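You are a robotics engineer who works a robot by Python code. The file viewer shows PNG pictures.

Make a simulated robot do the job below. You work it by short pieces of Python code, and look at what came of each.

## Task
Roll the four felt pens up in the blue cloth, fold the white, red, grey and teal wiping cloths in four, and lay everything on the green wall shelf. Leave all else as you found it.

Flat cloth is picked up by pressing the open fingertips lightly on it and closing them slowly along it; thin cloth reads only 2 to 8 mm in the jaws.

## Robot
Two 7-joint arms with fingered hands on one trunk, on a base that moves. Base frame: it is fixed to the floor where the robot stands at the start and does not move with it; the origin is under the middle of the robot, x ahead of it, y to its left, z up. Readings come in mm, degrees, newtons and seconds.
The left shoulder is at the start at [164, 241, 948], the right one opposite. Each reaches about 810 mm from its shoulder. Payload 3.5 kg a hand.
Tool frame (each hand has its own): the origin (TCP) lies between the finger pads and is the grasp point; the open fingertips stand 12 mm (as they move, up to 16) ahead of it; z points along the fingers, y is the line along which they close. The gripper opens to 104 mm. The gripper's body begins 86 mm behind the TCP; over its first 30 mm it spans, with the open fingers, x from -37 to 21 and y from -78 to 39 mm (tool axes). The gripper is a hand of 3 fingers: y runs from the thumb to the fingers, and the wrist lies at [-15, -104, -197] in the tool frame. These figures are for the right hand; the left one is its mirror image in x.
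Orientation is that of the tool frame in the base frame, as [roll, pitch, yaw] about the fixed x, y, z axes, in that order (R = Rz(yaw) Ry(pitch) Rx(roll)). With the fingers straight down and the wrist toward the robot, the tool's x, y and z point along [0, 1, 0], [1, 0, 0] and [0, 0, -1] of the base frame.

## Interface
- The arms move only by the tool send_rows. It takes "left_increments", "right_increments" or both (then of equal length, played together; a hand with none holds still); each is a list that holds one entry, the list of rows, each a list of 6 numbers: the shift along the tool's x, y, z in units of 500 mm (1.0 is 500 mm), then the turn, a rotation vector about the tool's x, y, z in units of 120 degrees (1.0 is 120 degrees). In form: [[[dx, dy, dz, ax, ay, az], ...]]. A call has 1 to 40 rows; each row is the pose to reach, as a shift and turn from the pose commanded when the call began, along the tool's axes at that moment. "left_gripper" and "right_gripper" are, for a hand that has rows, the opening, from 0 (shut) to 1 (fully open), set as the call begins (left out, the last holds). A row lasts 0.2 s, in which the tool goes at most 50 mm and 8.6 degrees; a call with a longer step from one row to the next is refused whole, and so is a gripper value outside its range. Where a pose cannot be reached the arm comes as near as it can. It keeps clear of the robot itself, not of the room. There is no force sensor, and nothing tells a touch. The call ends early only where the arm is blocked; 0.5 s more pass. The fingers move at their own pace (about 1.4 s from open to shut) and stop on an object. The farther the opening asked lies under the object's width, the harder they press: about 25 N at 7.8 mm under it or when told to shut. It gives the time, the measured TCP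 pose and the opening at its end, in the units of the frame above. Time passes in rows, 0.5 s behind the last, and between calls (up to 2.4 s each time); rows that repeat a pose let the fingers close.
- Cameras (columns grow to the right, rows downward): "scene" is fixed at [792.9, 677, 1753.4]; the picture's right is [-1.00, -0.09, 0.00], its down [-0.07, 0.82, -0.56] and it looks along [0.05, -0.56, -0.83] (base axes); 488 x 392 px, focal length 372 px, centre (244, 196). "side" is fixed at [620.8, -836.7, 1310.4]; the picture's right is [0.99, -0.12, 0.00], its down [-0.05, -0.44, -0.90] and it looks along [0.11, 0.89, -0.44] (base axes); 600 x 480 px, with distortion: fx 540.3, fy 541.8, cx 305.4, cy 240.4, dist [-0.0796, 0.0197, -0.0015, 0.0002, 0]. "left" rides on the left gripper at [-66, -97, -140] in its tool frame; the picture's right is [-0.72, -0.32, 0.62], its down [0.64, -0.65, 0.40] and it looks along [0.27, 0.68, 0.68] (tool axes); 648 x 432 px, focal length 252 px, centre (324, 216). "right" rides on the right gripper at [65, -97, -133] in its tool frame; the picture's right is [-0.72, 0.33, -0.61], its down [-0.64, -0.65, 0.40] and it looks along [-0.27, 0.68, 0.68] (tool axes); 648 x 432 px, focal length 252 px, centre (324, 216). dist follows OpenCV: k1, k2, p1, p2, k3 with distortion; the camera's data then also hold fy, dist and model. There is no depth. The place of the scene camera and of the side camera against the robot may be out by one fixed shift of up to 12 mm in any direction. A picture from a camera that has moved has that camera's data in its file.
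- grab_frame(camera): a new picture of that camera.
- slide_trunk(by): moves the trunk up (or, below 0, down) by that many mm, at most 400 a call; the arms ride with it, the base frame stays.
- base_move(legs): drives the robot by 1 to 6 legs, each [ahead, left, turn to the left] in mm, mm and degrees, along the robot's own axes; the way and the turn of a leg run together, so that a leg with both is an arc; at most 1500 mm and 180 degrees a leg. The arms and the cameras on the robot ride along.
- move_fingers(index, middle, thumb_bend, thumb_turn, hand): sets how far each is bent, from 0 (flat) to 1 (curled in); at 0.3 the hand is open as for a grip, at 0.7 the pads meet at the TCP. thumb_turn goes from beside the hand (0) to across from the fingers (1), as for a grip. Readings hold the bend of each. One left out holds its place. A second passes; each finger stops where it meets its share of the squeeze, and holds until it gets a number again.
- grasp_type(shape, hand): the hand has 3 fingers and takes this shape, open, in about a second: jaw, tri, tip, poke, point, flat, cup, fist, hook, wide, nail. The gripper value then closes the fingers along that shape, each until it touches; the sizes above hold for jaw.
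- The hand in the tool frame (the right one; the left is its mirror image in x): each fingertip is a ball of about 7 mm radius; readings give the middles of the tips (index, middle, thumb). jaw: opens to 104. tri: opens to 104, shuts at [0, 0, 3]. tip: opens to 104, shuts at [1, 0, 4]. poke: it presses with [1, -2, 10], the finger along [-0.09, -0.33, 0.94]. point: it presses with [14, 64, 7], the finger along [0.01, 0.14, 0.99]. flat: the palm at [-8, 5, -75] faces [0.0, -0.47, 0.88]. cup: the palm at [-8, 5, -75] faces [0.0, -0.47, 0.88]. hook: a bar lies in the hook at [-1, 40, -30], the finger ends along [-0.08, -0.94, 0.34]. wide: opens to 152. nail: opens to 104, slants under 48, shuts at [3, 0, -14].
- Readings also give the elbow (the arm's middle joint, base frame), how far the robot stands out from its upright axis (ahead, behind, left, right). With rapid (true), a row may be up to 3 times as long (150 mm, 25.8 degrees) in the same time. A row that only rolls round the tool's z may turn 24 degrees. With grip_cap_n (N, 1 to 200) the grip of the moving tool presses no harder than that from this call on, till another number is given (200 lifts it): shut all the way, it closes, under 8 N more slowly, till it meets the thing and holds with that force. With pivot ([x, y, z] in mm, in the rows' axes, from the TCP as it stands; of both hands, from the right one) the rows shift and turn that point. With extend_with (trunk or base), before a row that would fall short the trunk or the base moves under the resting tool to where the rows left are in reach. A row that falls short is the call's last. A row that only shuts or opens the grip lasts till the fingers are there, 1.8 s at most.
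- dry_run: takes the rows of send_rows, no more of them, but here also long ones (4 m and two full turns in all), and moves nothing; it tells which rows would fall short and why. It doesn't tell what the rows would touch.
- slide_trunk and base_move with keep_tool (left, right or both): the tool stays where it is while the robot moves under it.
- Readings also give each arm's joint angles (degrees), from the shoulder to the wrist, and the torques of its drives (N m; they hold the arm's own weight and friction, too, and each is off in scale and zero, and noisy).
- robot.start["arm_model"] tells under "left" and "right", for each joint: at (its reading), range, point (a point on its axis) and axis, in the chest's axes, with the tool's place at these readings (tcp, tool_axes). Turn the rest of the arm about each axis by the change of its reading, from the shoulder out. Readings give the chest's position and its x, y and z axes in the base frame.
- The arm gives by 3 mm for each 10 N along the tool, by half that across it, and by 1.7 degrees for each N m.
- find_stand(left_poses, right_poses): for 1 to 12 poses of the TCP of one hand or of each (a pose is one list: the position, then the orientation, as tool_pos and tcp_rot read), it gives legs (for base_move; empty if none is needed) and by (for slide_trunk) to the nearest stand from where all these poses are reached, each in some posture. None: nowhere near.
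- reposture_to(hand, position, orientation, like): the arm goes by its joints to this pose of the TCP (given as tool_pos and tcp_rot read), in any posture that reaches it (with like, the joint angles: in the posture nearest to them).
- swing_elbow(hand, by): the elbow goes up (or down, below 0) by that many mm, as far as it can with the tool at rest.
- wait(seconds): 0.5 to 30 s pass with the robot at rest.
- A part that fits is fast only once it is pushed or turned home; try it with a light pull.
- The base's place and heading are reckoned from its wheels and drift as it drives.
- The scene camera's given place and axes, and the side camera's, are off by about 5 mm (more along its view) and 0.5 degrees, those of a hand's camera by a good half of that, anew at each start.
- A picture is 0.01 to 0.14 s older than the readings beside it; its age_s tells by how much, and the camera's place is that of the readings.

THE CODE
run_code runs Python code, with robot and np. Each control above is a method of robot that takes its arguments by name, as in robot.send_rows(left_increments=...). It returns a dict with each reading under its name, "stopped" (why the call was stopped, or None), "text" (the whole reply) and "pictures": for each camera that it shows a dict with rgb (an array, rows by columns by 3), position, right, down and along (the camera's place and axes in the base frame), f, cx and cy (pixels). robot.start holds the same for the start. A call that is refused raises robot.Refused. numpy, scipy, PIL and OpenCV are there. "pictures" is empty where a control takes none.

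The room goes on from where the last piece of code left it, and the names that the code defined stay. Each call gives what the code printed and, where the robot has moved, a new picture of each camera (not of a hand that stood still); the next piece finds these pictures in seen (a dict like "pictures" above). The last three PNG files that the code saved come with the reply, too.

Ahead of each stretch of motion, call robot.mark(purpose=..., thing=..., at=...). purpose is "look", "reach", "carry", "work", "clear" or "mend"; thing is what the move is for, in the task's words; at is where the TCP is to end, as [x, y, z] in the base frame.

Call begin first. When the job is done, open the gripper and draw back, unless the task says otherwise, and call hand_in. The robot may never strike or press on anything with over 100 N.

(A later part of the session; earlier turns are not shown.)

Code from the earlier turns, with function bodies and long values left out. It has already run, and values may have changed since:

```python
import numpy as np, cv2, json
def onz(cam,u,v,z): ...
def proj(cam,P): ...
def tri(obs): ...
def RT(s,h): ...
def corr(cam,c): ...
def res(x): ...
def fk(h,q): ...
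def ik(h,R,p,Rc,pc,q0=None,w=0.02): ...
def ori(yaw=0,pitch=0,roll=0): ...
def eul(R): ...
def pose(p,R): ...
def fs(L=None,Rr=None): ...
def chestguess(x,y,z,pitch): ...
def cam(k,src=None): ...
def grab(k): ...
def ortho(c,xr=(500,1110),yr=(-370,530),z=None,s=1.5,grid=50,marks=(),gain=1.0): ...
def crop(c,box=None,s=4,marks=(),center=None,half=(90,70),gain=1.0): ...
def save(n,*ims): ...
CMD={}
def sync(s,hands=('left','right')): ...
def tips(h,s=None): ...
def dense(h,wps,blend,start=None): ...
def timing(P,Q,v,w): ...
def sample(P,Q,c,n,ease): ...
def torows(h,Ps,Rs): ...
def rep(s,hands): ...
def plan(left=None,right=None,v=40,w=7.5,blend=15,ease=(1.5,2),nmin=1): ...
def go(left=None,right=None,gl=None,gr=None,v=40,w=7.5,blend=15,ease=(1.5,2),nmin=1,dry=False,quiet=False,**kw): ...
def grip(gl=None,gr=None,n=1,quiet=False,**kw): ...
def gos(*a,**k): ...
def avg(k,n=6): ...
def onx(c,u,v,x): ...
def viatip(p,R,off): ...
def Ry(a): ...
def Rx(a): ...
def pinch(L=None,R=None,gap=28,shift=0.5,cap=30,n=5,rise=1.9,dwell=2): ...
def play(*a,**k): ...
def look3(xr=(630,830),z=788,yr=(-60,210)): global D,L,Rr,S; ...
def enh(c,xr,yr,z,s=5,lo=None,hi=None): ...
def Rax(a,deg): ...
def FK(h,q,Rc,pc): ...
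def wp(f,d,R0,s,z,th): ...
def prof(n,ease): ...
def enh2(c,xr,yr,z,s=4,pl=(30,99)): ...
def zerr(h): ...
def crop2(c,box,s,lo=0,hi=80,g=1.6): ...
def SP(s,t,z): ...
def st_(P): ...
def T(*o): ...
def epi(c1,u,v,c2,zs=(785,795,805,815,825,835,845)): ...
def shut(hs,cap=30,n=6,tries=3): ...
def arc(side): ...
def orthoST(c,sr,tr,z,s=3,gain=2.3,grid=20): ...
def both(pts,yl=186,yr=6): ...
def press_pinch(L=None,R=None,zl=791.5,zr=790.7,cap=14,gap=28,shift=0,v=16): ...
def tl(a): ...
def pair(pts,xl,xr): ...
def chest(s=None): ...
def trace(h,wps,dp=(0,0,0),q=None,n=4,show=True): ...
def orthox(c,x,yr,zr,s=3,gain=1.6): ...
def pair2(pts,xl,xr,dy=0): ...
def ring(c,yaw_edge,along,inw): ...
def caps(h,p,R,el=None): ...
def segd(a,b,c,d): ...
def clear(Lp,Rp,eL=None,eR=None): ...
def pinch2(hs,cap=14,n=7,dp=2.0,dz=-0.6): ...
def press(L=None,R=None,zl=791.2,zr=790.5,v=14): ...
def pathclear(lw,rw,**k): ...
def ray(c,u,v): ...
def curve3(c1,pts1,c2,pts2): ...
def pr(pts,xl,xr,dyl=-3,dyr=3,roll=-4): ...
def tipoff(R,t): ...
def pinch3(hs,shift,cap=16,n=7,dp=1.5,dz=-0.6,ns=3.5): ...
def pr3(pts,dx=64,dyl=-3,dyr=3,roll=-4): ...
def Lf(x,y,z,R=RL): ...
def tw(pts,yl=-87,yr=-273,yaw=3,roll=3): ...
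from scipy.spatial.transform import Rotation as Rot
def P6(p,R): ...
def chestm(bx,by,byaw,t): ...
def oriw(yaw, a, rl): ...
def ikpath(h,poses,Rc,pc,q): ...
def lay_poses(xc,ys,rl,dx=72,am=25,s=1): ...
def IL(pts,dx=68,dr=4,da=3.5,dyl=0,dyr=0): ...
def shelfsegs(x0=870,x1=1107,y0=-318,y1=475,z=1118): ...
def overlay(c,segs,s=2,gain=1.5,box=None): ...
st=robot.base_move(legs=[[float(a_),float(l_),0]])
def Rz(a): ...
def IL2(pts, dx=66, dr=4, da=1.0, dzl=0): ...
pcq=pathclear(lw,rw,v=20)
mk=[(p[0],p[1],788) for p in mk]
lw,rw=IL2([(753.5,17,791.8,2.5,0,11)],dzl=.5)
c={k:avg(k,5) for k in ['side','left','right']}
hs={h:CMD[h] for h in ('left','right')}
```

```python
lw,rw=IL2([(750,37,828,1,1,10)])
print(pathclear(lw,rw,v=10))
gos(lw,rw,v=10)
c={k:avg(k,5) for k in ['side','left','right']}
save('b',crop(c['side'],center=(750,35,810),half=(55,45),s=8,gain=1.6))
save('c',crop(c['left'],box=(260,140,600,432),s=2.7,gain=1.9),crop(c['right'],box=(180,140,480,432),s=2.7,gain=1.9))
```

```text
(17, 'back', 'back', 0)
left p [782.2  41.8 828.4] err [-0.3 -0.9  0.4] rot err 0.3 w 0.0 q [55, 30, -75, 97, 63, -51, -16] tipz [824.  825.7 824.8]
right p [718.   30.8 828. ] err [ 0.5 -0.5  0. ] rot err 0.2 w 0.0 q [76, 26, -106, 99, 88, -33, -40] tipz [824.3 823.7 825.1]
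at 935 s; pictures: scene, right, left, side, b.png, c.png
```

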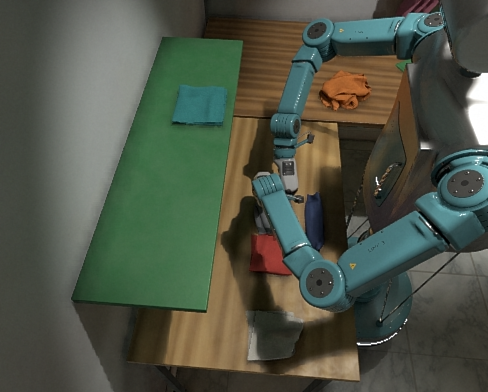

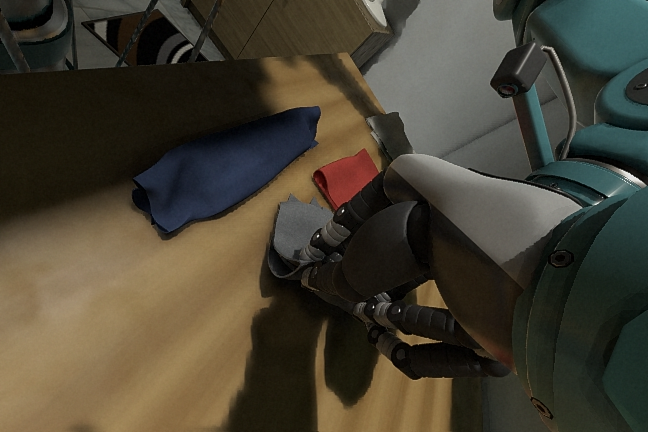

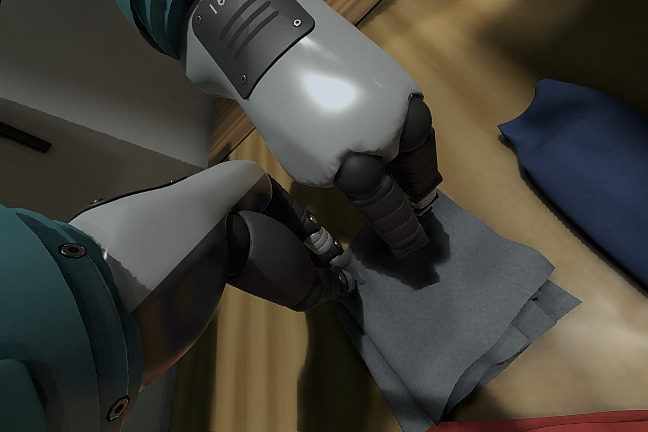

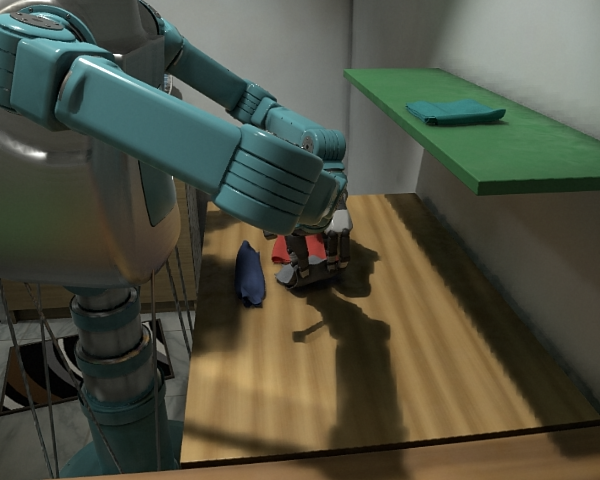

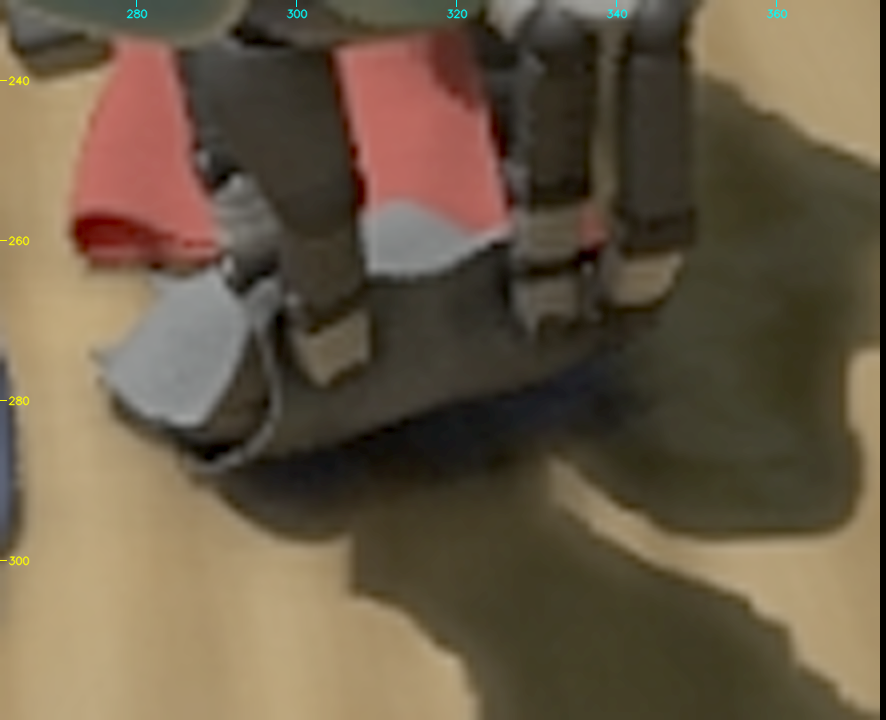

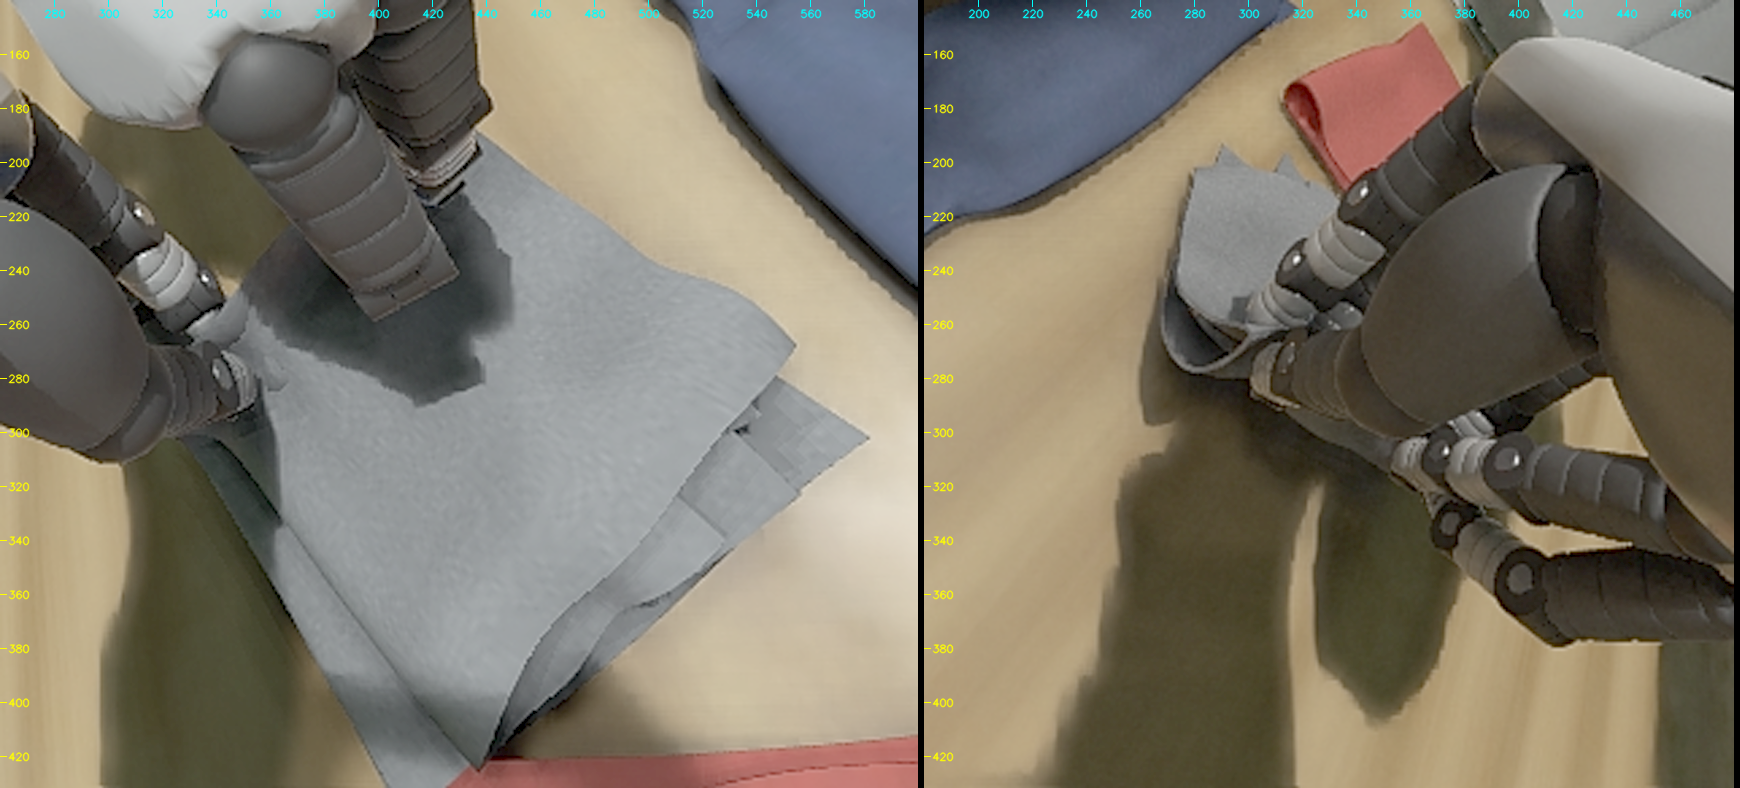

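```python
save('a',ortho(c['left'],(660,840),(-20,150),z=785,s=4,gain=2,grid=25),ortho(c['right'],(660,840),(-20,150),z=785,s=4,gain=2,grid=25))
for nm,l,r in [('top corner',(554,268),(280.5,202.5)),('bottom corner',(581,302),(290.5,193.5)),('2nd corner',(556,322),(314,197.5))]:
    print(nm,T((c['left'],*l),(c['right'],*r)))
for nm,s_,r in [('loop low',(288,289),(277,274)),('crest',(295.5,267),(308,263)),('top sag',(287,283),(275,247)),('loop front',(298,280),(292,276))]:
    print(nm,T((c['side'],*s_),(c['right'],*r)))
```

```text
[672.5  80.4 782.4] s,t,z [ 653.9 -174.9  782.4] [1.0, 1.0]
top corner [672.5  80.4 782.4]
[672.6  99.3 781.8] s,t,z [ 661.  -157.4  781.8] [1.5, 1.5]
bottom corner [672.6  99.3 781.8]
[688.6 105.5 797.7] s,t,z [ 678.2 -157.6  797.7] [0.8, 0.8]
2nd corner [688.6 105.5 797.7]
[697.3   9.1 804.9] s,t,z [ 650.5 -250.3  804.9] [8.5, 8.5]
loop low [697.3   9.1 804.9]
[703.    4.1 848.2] s,t,z [ 653.9 -257.   848.2] [0.4, 0.4]
crest [703.    4.1 848.2]
[690.8  27.  803.4] s,t,z [ 651.1 -231.2  803.4] [1.3, 1.3]
top sag [690.8  27.  803.4]
[709.6  11.  818.1] s,t,z [ 662.6 -253.1  818.1] [1.3, 1.3]
loop front [709.6  11.  818.1]
at 935 s; pictures: a.png
```

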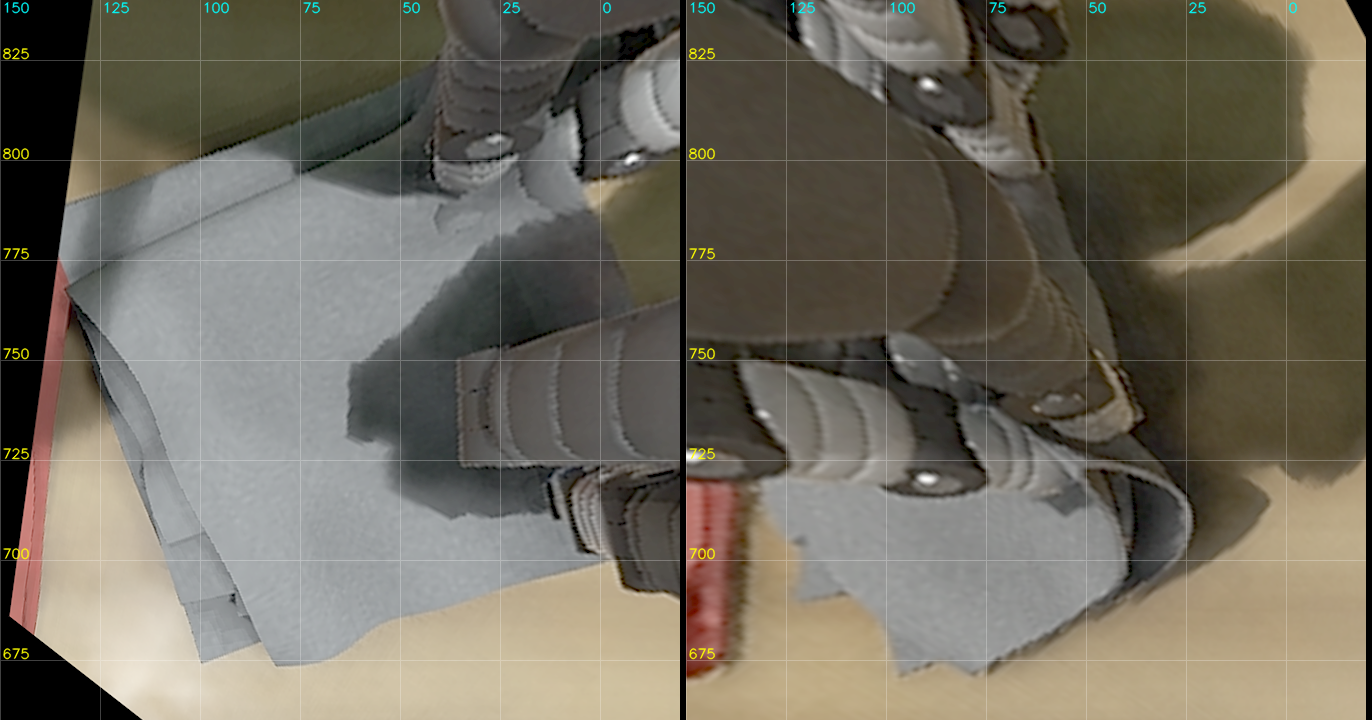

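```python
lw,rw=IL2([(749,50,880,1,3,6),(748,55,945,0,6,0)],dx=67)
print(pathclear(lw,rw,v=16))
go(lw,rw,dry=True,v=16)
gos(lw,rw,v=16)
c={k:avg(k,5) for k in ['scene','side','left','right']}
save('b',crop(c['side'],center=(750,55,870),half=(55,55),s=8,gain=1.6),crop(c['scene'],center=(750,55,870),half=(35,36),s=12,gain=1.4))
save('c',crop(c['left'],box=(280,140,560,400),s=3.2,gain=1.9),crop(c['right'],box=(160,180,420,400),s=3.8,gain=1.9))
```

```text
(17, 'back', 'back', 0)
dry 10 ok
left p [780.8  54.1 945.4] err [-0.7 -0.9  0.4] rot err 0.4 w 0.0 q [66, 35, -71, 109, 74, -61, -20] tipz [940.7 943.6 941.9]
right p [715.4  53.9 945.1] err [ 0.9 -1.1  0.1] rot err 0.2 w 0.0 q [88, 27, -100, 118, 67, -43, 0] tipz [941.  941.8 942.8]
at 938 s; pictures: scene, right, left, side, b.png, c.png
```

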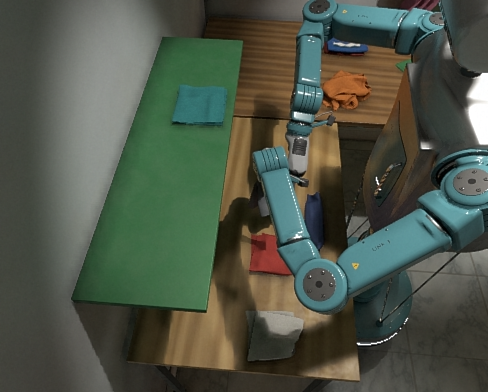

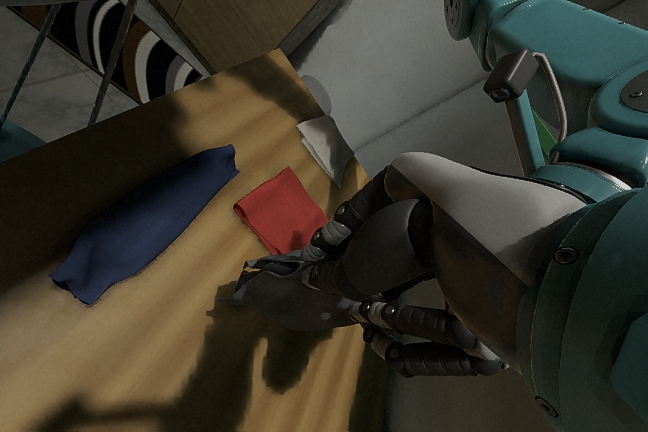

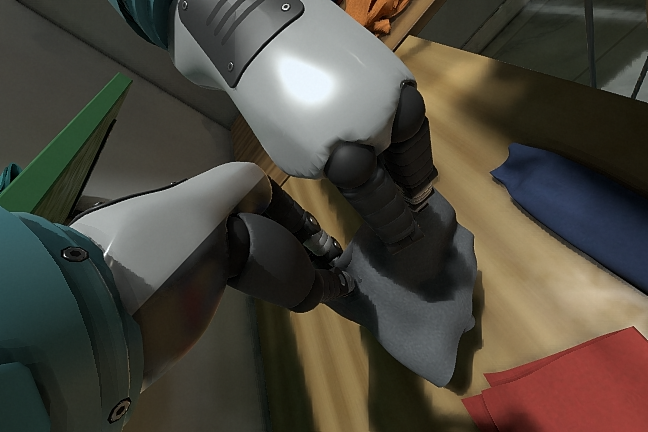

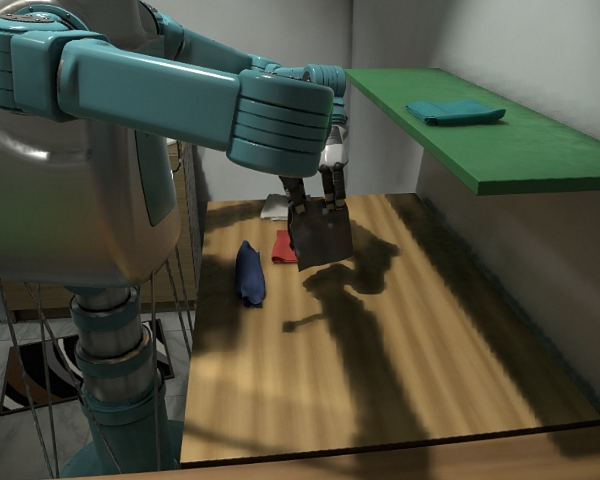

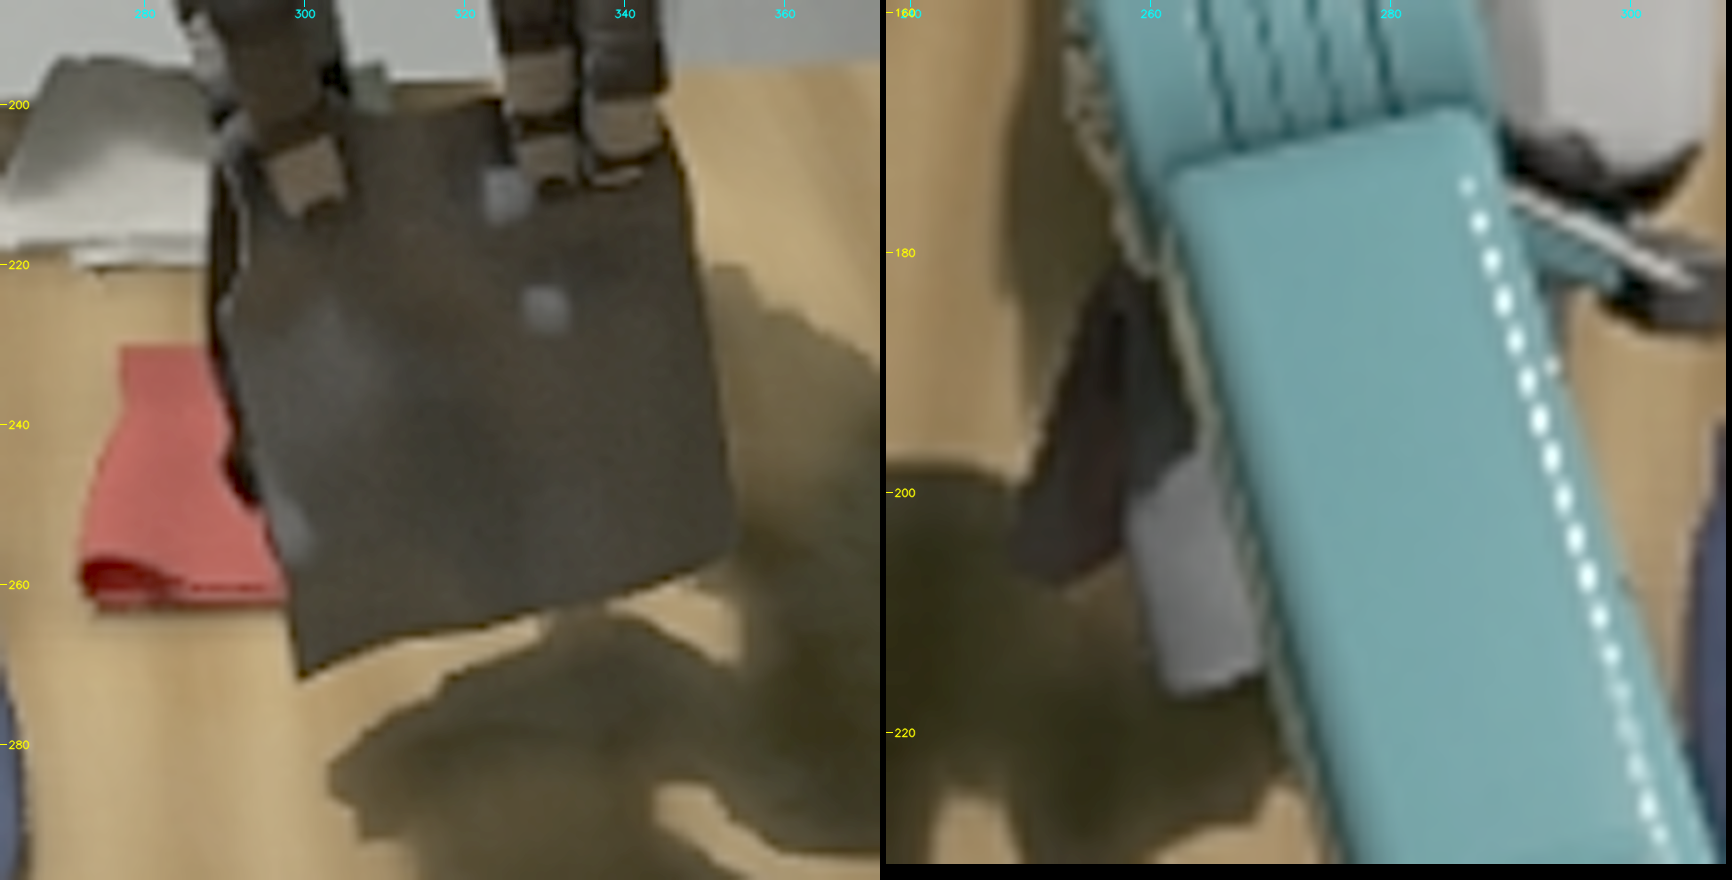

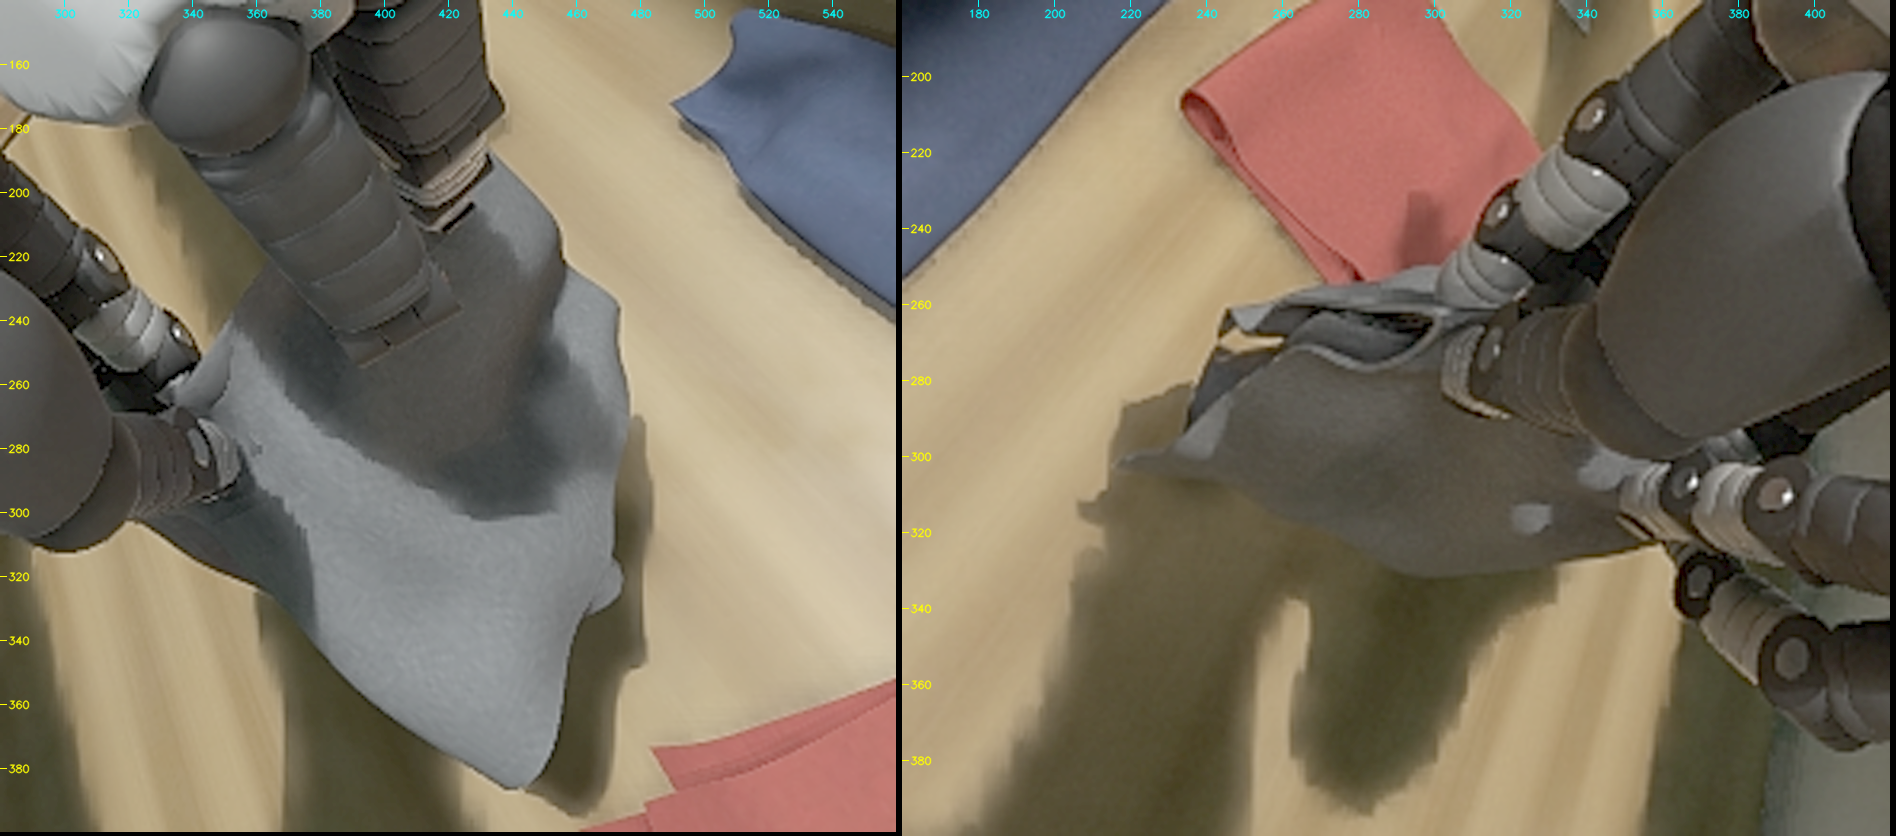

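```python
print('bottom near',T((c['side'],299.5,272),(c['right'],216.5,302)))
print('top near',T((c['side'],293,250),(c['right'],245,261.5)))
print('top near (left cam)',T((c['left'],473,237),(c['right'],245,261.5)))
print('top far',T((c['left'],441,387),(c['scene'],262.5,216.5)))
print('bottom far',T((c['side'],354,257),(c['scene'],251,207)))
pts=[(760,120,1100,0,12,3),(785,170,1262,2,18,8),(880,200,1282,4,20,10),(945,205,1272,5,21,10),(945,165,1228,8,21,10),(945,174,1226,8,21,-7),(945,110,1165,20,20,-7),(945,70,1140,28,20,-7)]
for by in (52,80,100):
    Rc,pc=chestm(350,by,-4,279)
    lw,rw=IL2(pts,dx=67,da=3.5)
    a=ikpath('left',lw,Rc,pc,np.array(st['left_joint angles'])); b=ikpath('right',rw,Rc,pc,np.array(st['right_joint angles']))
    print(by,'L',[(x[1],x[2]) for x in a],'\n   R',[(x[1],x[2]) for x in b])
print([clear(l,r) for l,r in zip(lw,rw)])
```

```text
[713.6  32.4 821.8] s,t,z [ 674.2 -234.7  821.8] [0.0, 0.0]
bottom near [713.6  32.4 821.8]
[704.4  66.9 850.3] s,t,z [ 678.5 -199.2  850.3] [0.8, 0.8]
top near [704.4  66.9 850.3]
[700.5  58.9 863.6] s,t,z [ 671.9 -205.2  863.6] [1.7, 1.7]
top near (left cam) [700.5  58.9 863.6]
[780.2 131.4 878.8] s,t,z [ 772.8 -167.5  878.8] [1.7, 1.7]
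top far [780.2 131.4 878.8]
[818.8  69.6 826.7] s,t,z [ 785.7 -239.2  826.7] [4.7, 4.7]
bottom far [818.8  69.6 826.7]
52 L [(0.0, 29), (0.0, 37), (0.0, 33), (0.0, 32), (0.0, 37), (0.0, 30), (0.0, 35), (0.0, 27)] 
   R [(0.0, 32), (0.0, 29), (0.0, 16), (6.3, 0), (0.0, 17), (0.0, 19), (0.0, 35), (0.0, 39)]
80 L [(0.0, 30), (0.0, 38), (0.0, 34), (0.0, 33), (0.0, 37), (0.0, 31), (0.0, 32), (0.0, 20)] 
   R [(0.0, 29), (0.0, 34), (0.0, 21), (0.3, 6), (0.0, 22), (0.0, 24), (0.0, 38), (0.0, 42)]
100 L [(0.0, 31), (0.0, 39), (0.0, 35), (0.0, 34), (0.0, 38), (0.0, 32), (0.0, 28), (0.1, 14)] 
   R [(0.0, 27), (0.0, 37), (0.0, 25), (0.1, 12), (0.0, 25), (0.0, 27), (0.0, 40), (0.0, 43)]
[(19, 'back', 'back'), (18, 'back', 'back'), (18, 'back', 'back'), (18, 'back', 'back'), (18, 'back', 'back'), (18, 'back', 'back'), (15, 'cam', 'back'), (13, 'cam', 'back')]
at 938 s; pictures: none, as the robot has not moved
```

```python
pts=[(760,100,1100,0,12,0),(778,150,1245,4,18,0),(850,190,1262,9,21,0),(940,207,1252,13,22,2),(940,185,1232,13,22,2),(940,155,1224,13,21,2),(940,166,1208,12,21,-3),(940,105,1158,22,20,-4),(940,76,1141,28,20,-4)]
Rc,pc=chest()
lw,rw=IL2(pts,dx=67,da=3.5)
a=ikpath('left',lw,Rc,pc,np.array(st['left_joint angles'])); b=ikpath('right',rw,Rc,pc,np.array(st['right_joint angles']))
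print('L',[(x[1],x[2]) for x in a],'\n   R',[(x[1],x[2]) for x in b])
print(pathclear(lw,rw,v=30))
go(lw,rw,dry=True,v=30)
```

```text
L [(0.0, 27), (0.0, 37), (0.0, 33), (0.0, 31), (0.0, 33), (0.0, 34), (0.0, 34), (0.0, 36), (0.0, 33)] 
   R [(0.0, 27), (0.0, 33), (0.0, 25), (0.0, 14), (0.0, 20), (0.0, 25), (0.0, 24), (0.0, 36), (0.0, 39)]
(13, 'cam', 'back', 22)
dry 24 ok
at 938 s; pictures: scene, side
```

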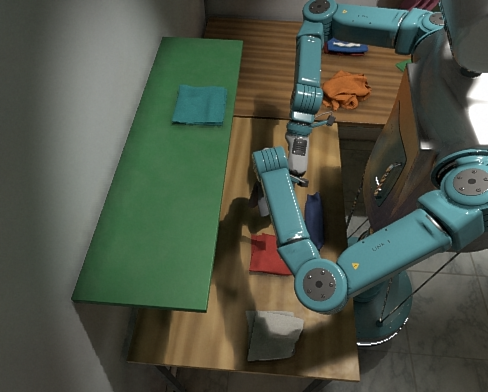

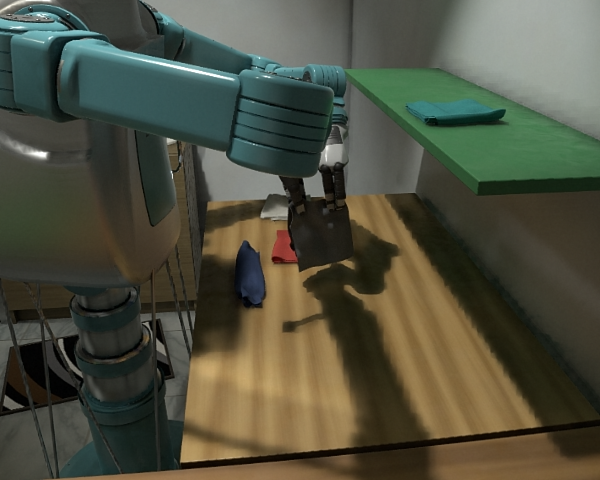

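```python
robot.mark(purpose="carry",thing="grey wiping cloth",at=[940,76,1141])
pts=[(756,100,1100,0,12,0),(772,150,1255,4,18,0),(850,190,1266,9,21,0),(938,207,1256,13,22,2)]
lw,rw=IL2(pts,dx=67,da=3.5)
gos(lw,rw,v=35,blend=30,ease=(2.5,2.5))
pts=[(940,196,1238,13,22,2),(940,175,1229,13,22,2),(940,155,1223,13,21,2)]
lw,rw=IL2(pts,dx=67,da=3.5)
gos(lw,rw,v=14,blend=10)
def shelfview(yc,n=5,xc=950):
    global c
    c={k:avg(k,n) for k in ['scene','side','left','right']}
    save('a',ortho(c['left'],(860,1060),(yc-110,yc+110),z=1121,s=3,gain=1.6,grid=25),ortho(c['scene'],(860,1060),(yc-110,yc+110),z=1121,s=3,gain=1.6,grid=25))
    save('b',crop(c['side'],center=(xc,yc,1160),half=(60,50),s=7,gain=1.5),crop(c['scene'],center=(xc,yc,1150),half=(52,50),s=7,gain=1.5))
    save('c',crop(c['left'],box=(260,140,648,432),s=2.4,gain=1.7),crop(c['right'],box=(160,150,420,400),s=2.8,gain=1.9))
shelfview(150)
```

```text
left p [ 971.6  207.5 1256.6] err [ 0.1 -0.7  0.6] rot err 0.3 w 0.0 q [107, 28, -60, 60, 90, -92, -54] tipz [1250.4 1257.2 1255.7]
right p [ 905.1  204.4 1256. ] err [ 0.6 -1.4 -0. ] rot err 0.3 w 0.0 q [112, -7, -77, 49, 115, -54, -54] tipz [1250.5 1258.  1252.3]
left p [ 973.8  155.7 1223.6] err [ 0.3 -0.5  0.6] rot err 0.4 w 0.0 q [104, 24, -61, 63, 87, -88, -49] tipz [1217.4 1224.1 1222.7]
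right p [ 906.8  153.4 1223.3] err [ 0.3 -0.4  0.3] rot err 0.1 w 0.0 q [107, 4, -79, 63, 115, -51, -53] tipz [1217.8 1225.1 1219.5]
at 944 s; pictures: scene, right, left, side, a.png, b.png, c.png
```

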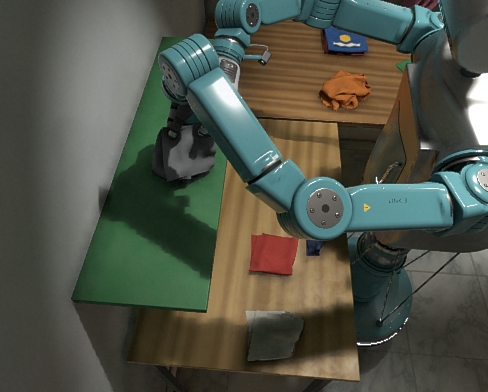

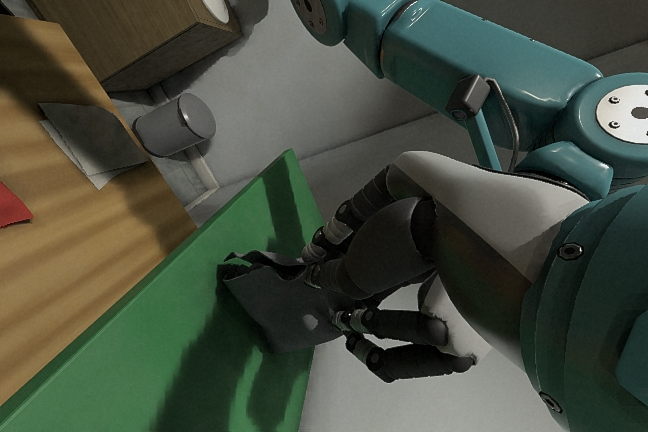

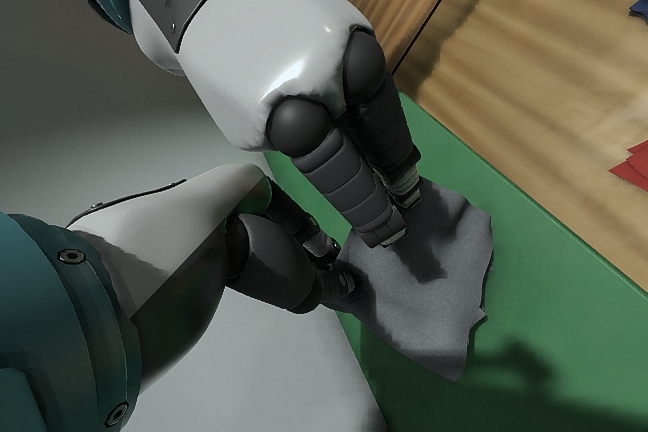

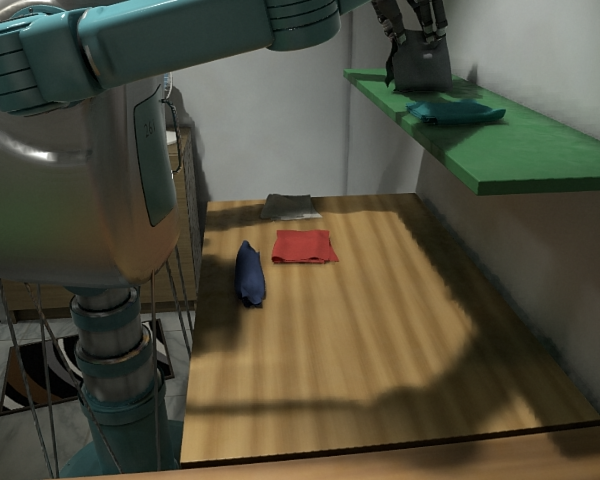

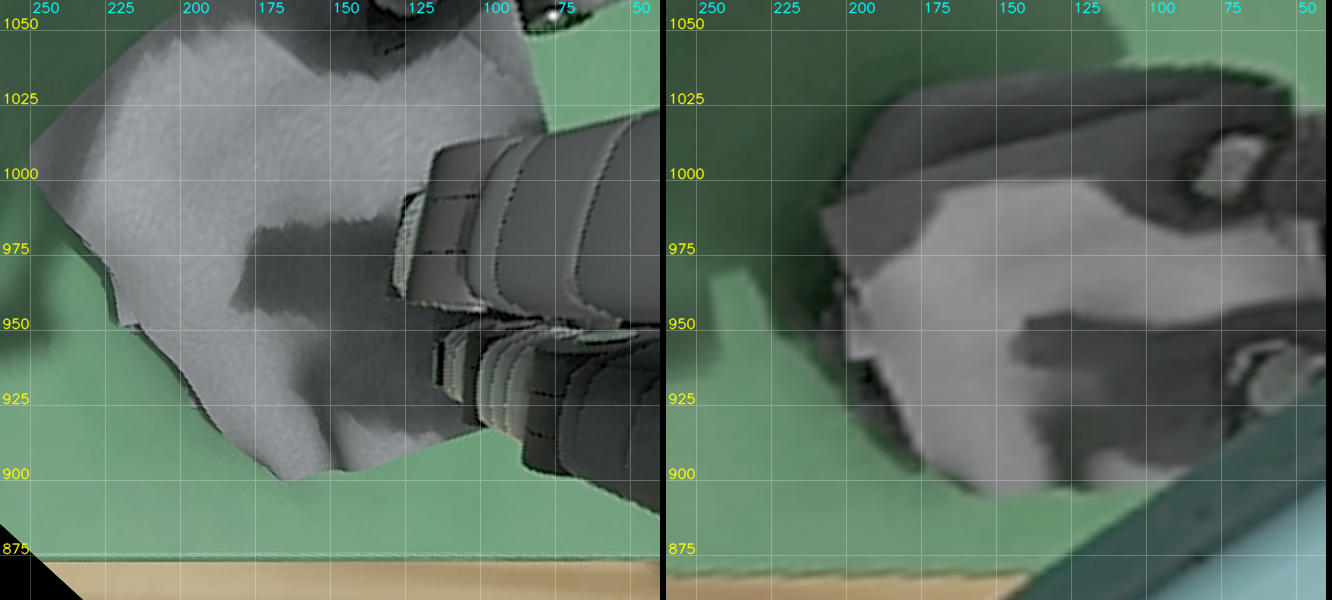

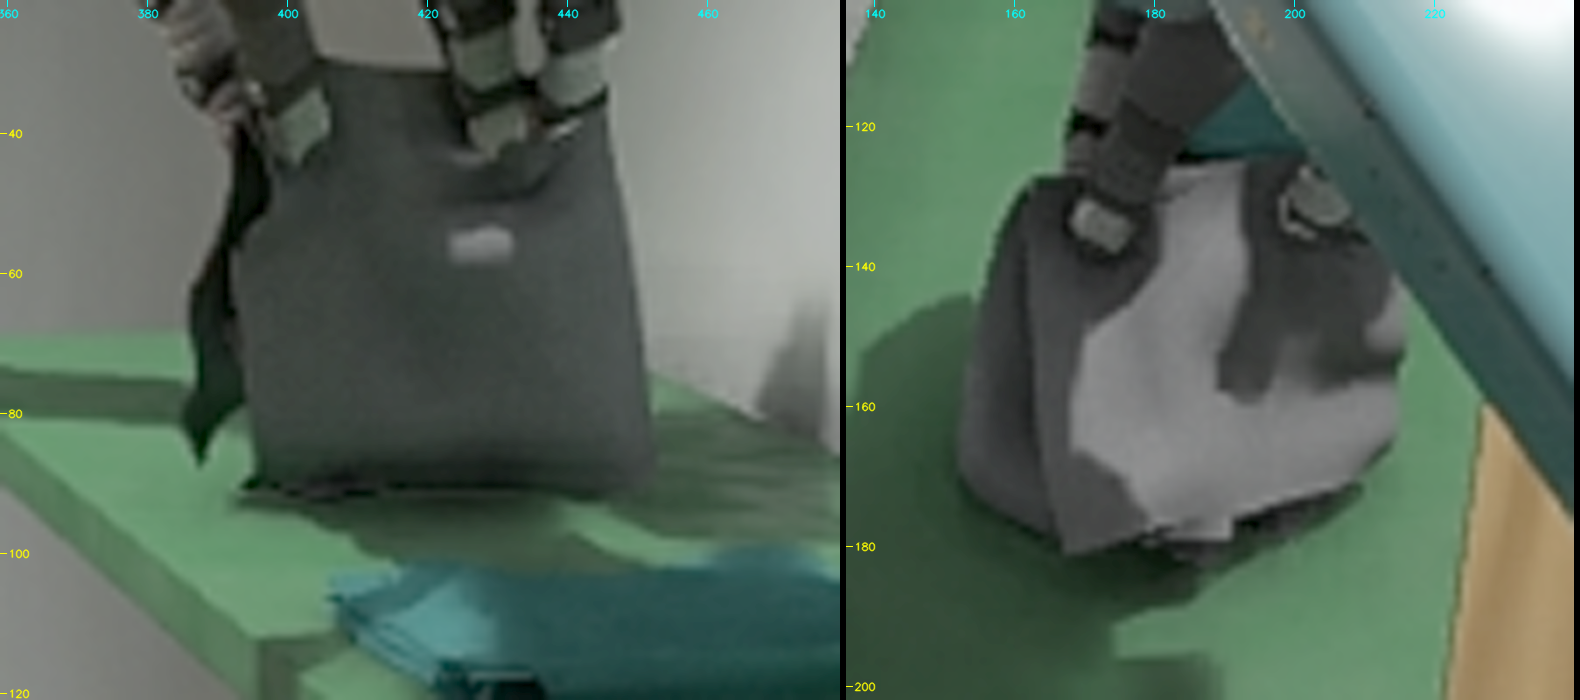

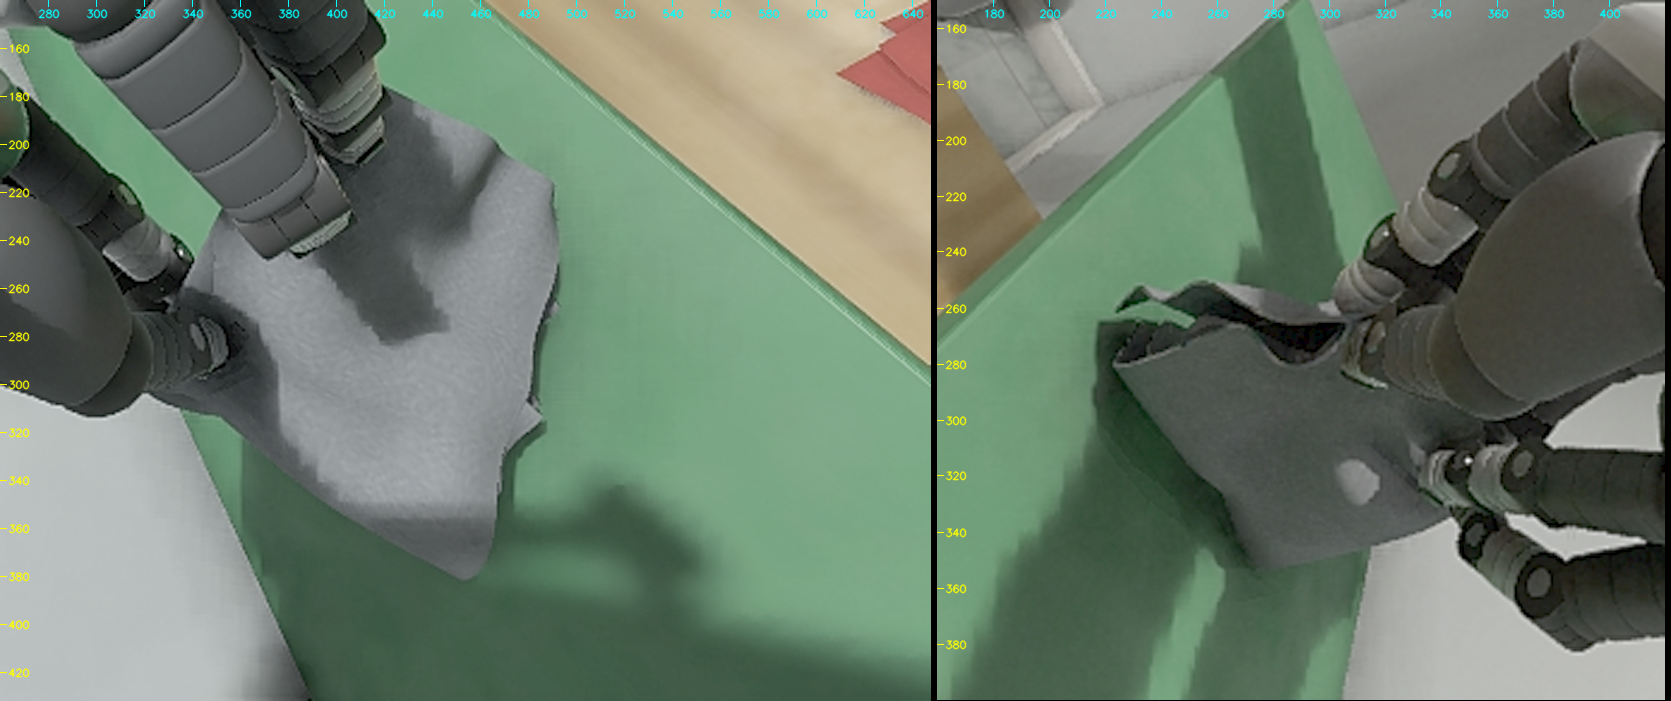

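```python
print('top near',T((c['side'],387.5,87.5),(c['right'],223.5,261)))
print('bottom near',T((c['side'],393,92.5),(c['right'],217.5,265)), onz(c['right'],217.5,265,1120))
print('bottom near bend',T((c['side'],395,90),(c['right'],223,280)))
print('top far',T((c['left'],455,381),(c['scene'],167,181)))
print('bottom far',T((c['side'],452,90),(c['scene'],152.5,171)))
print('2nd/3rd corner',T((c['left'],486,316),(c['scene'],191,179)))
```

```text
[ 898.4  173.2 1127.9] s,t,z [ 898.  -172.6 1127.9] [2.2, 2.2]
top near [ 898.4  173.2 1127.9]
[ 906.9  176.6 1116.6] s,t,z [ 907.1 -172.6 1116.6] [1.6, 1.6]
bottom near [ 906.9  176.6 1116.6] [ 903.1  173.2 1120. ]
[ 910.6  163.3 1125.2] s,t,z [ 905.6 -186.3 1125.2] [2.5, 2.5]
bottom near bend [ 910.6  163.3 1125.2]
[ 975.2  243.1 1169.2] s,t,z [ 995.2 -136.2 1169.2] [0.1, 0.1]
top far [ 975.2  243.1 1169.2]
[1027.1  182.6 1118.5] s,t,z [1020.9 -211.6 1118.5] [0.9, 0.9]
bottom far [1027.1  182.6 1118.5]
[ 935.2  221.1 1153.2] s,t,z [ 949.9 -141.8 1153.2] [2.7, 2.7]
2nd/3rd corner [ 935.2  221.1 1153.2]
at 944 s; pictures: none, as the robot has not moved
```

```python
pts=[(942,149,1212,14,21,0),(944,126,1188,17,21,-2),(945,101,1163,22,20,-3)]
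lw,rw=IL2(pts,dx=67,da=3.5)
print(pathclear(lw,rw,v=14))
gos(lw,rw,v=14,blend=10)
shelfview(130)
```

```text
(15, 'cam', 'back', 6)
left p [ 978.9   98.4 1163.6] err [ 0.4 -0.8  0.6] rot err 0.2 w 0.0 q [101, 14, -67, 58, 81, -86, -49] tipz [1157.1 1163.5 1164.3]
right p [ 911.7  102.7 1164.4] err [ 0.2 -0.1  1.4] rot err 0.3 w 0.0 q [96, 18, -78, 77, 115, -41, -57] tipz [1159.  1166.8 1159. ]
at 946 s; pictures: scene, right, left, side, a.png, b.png, c.png
```

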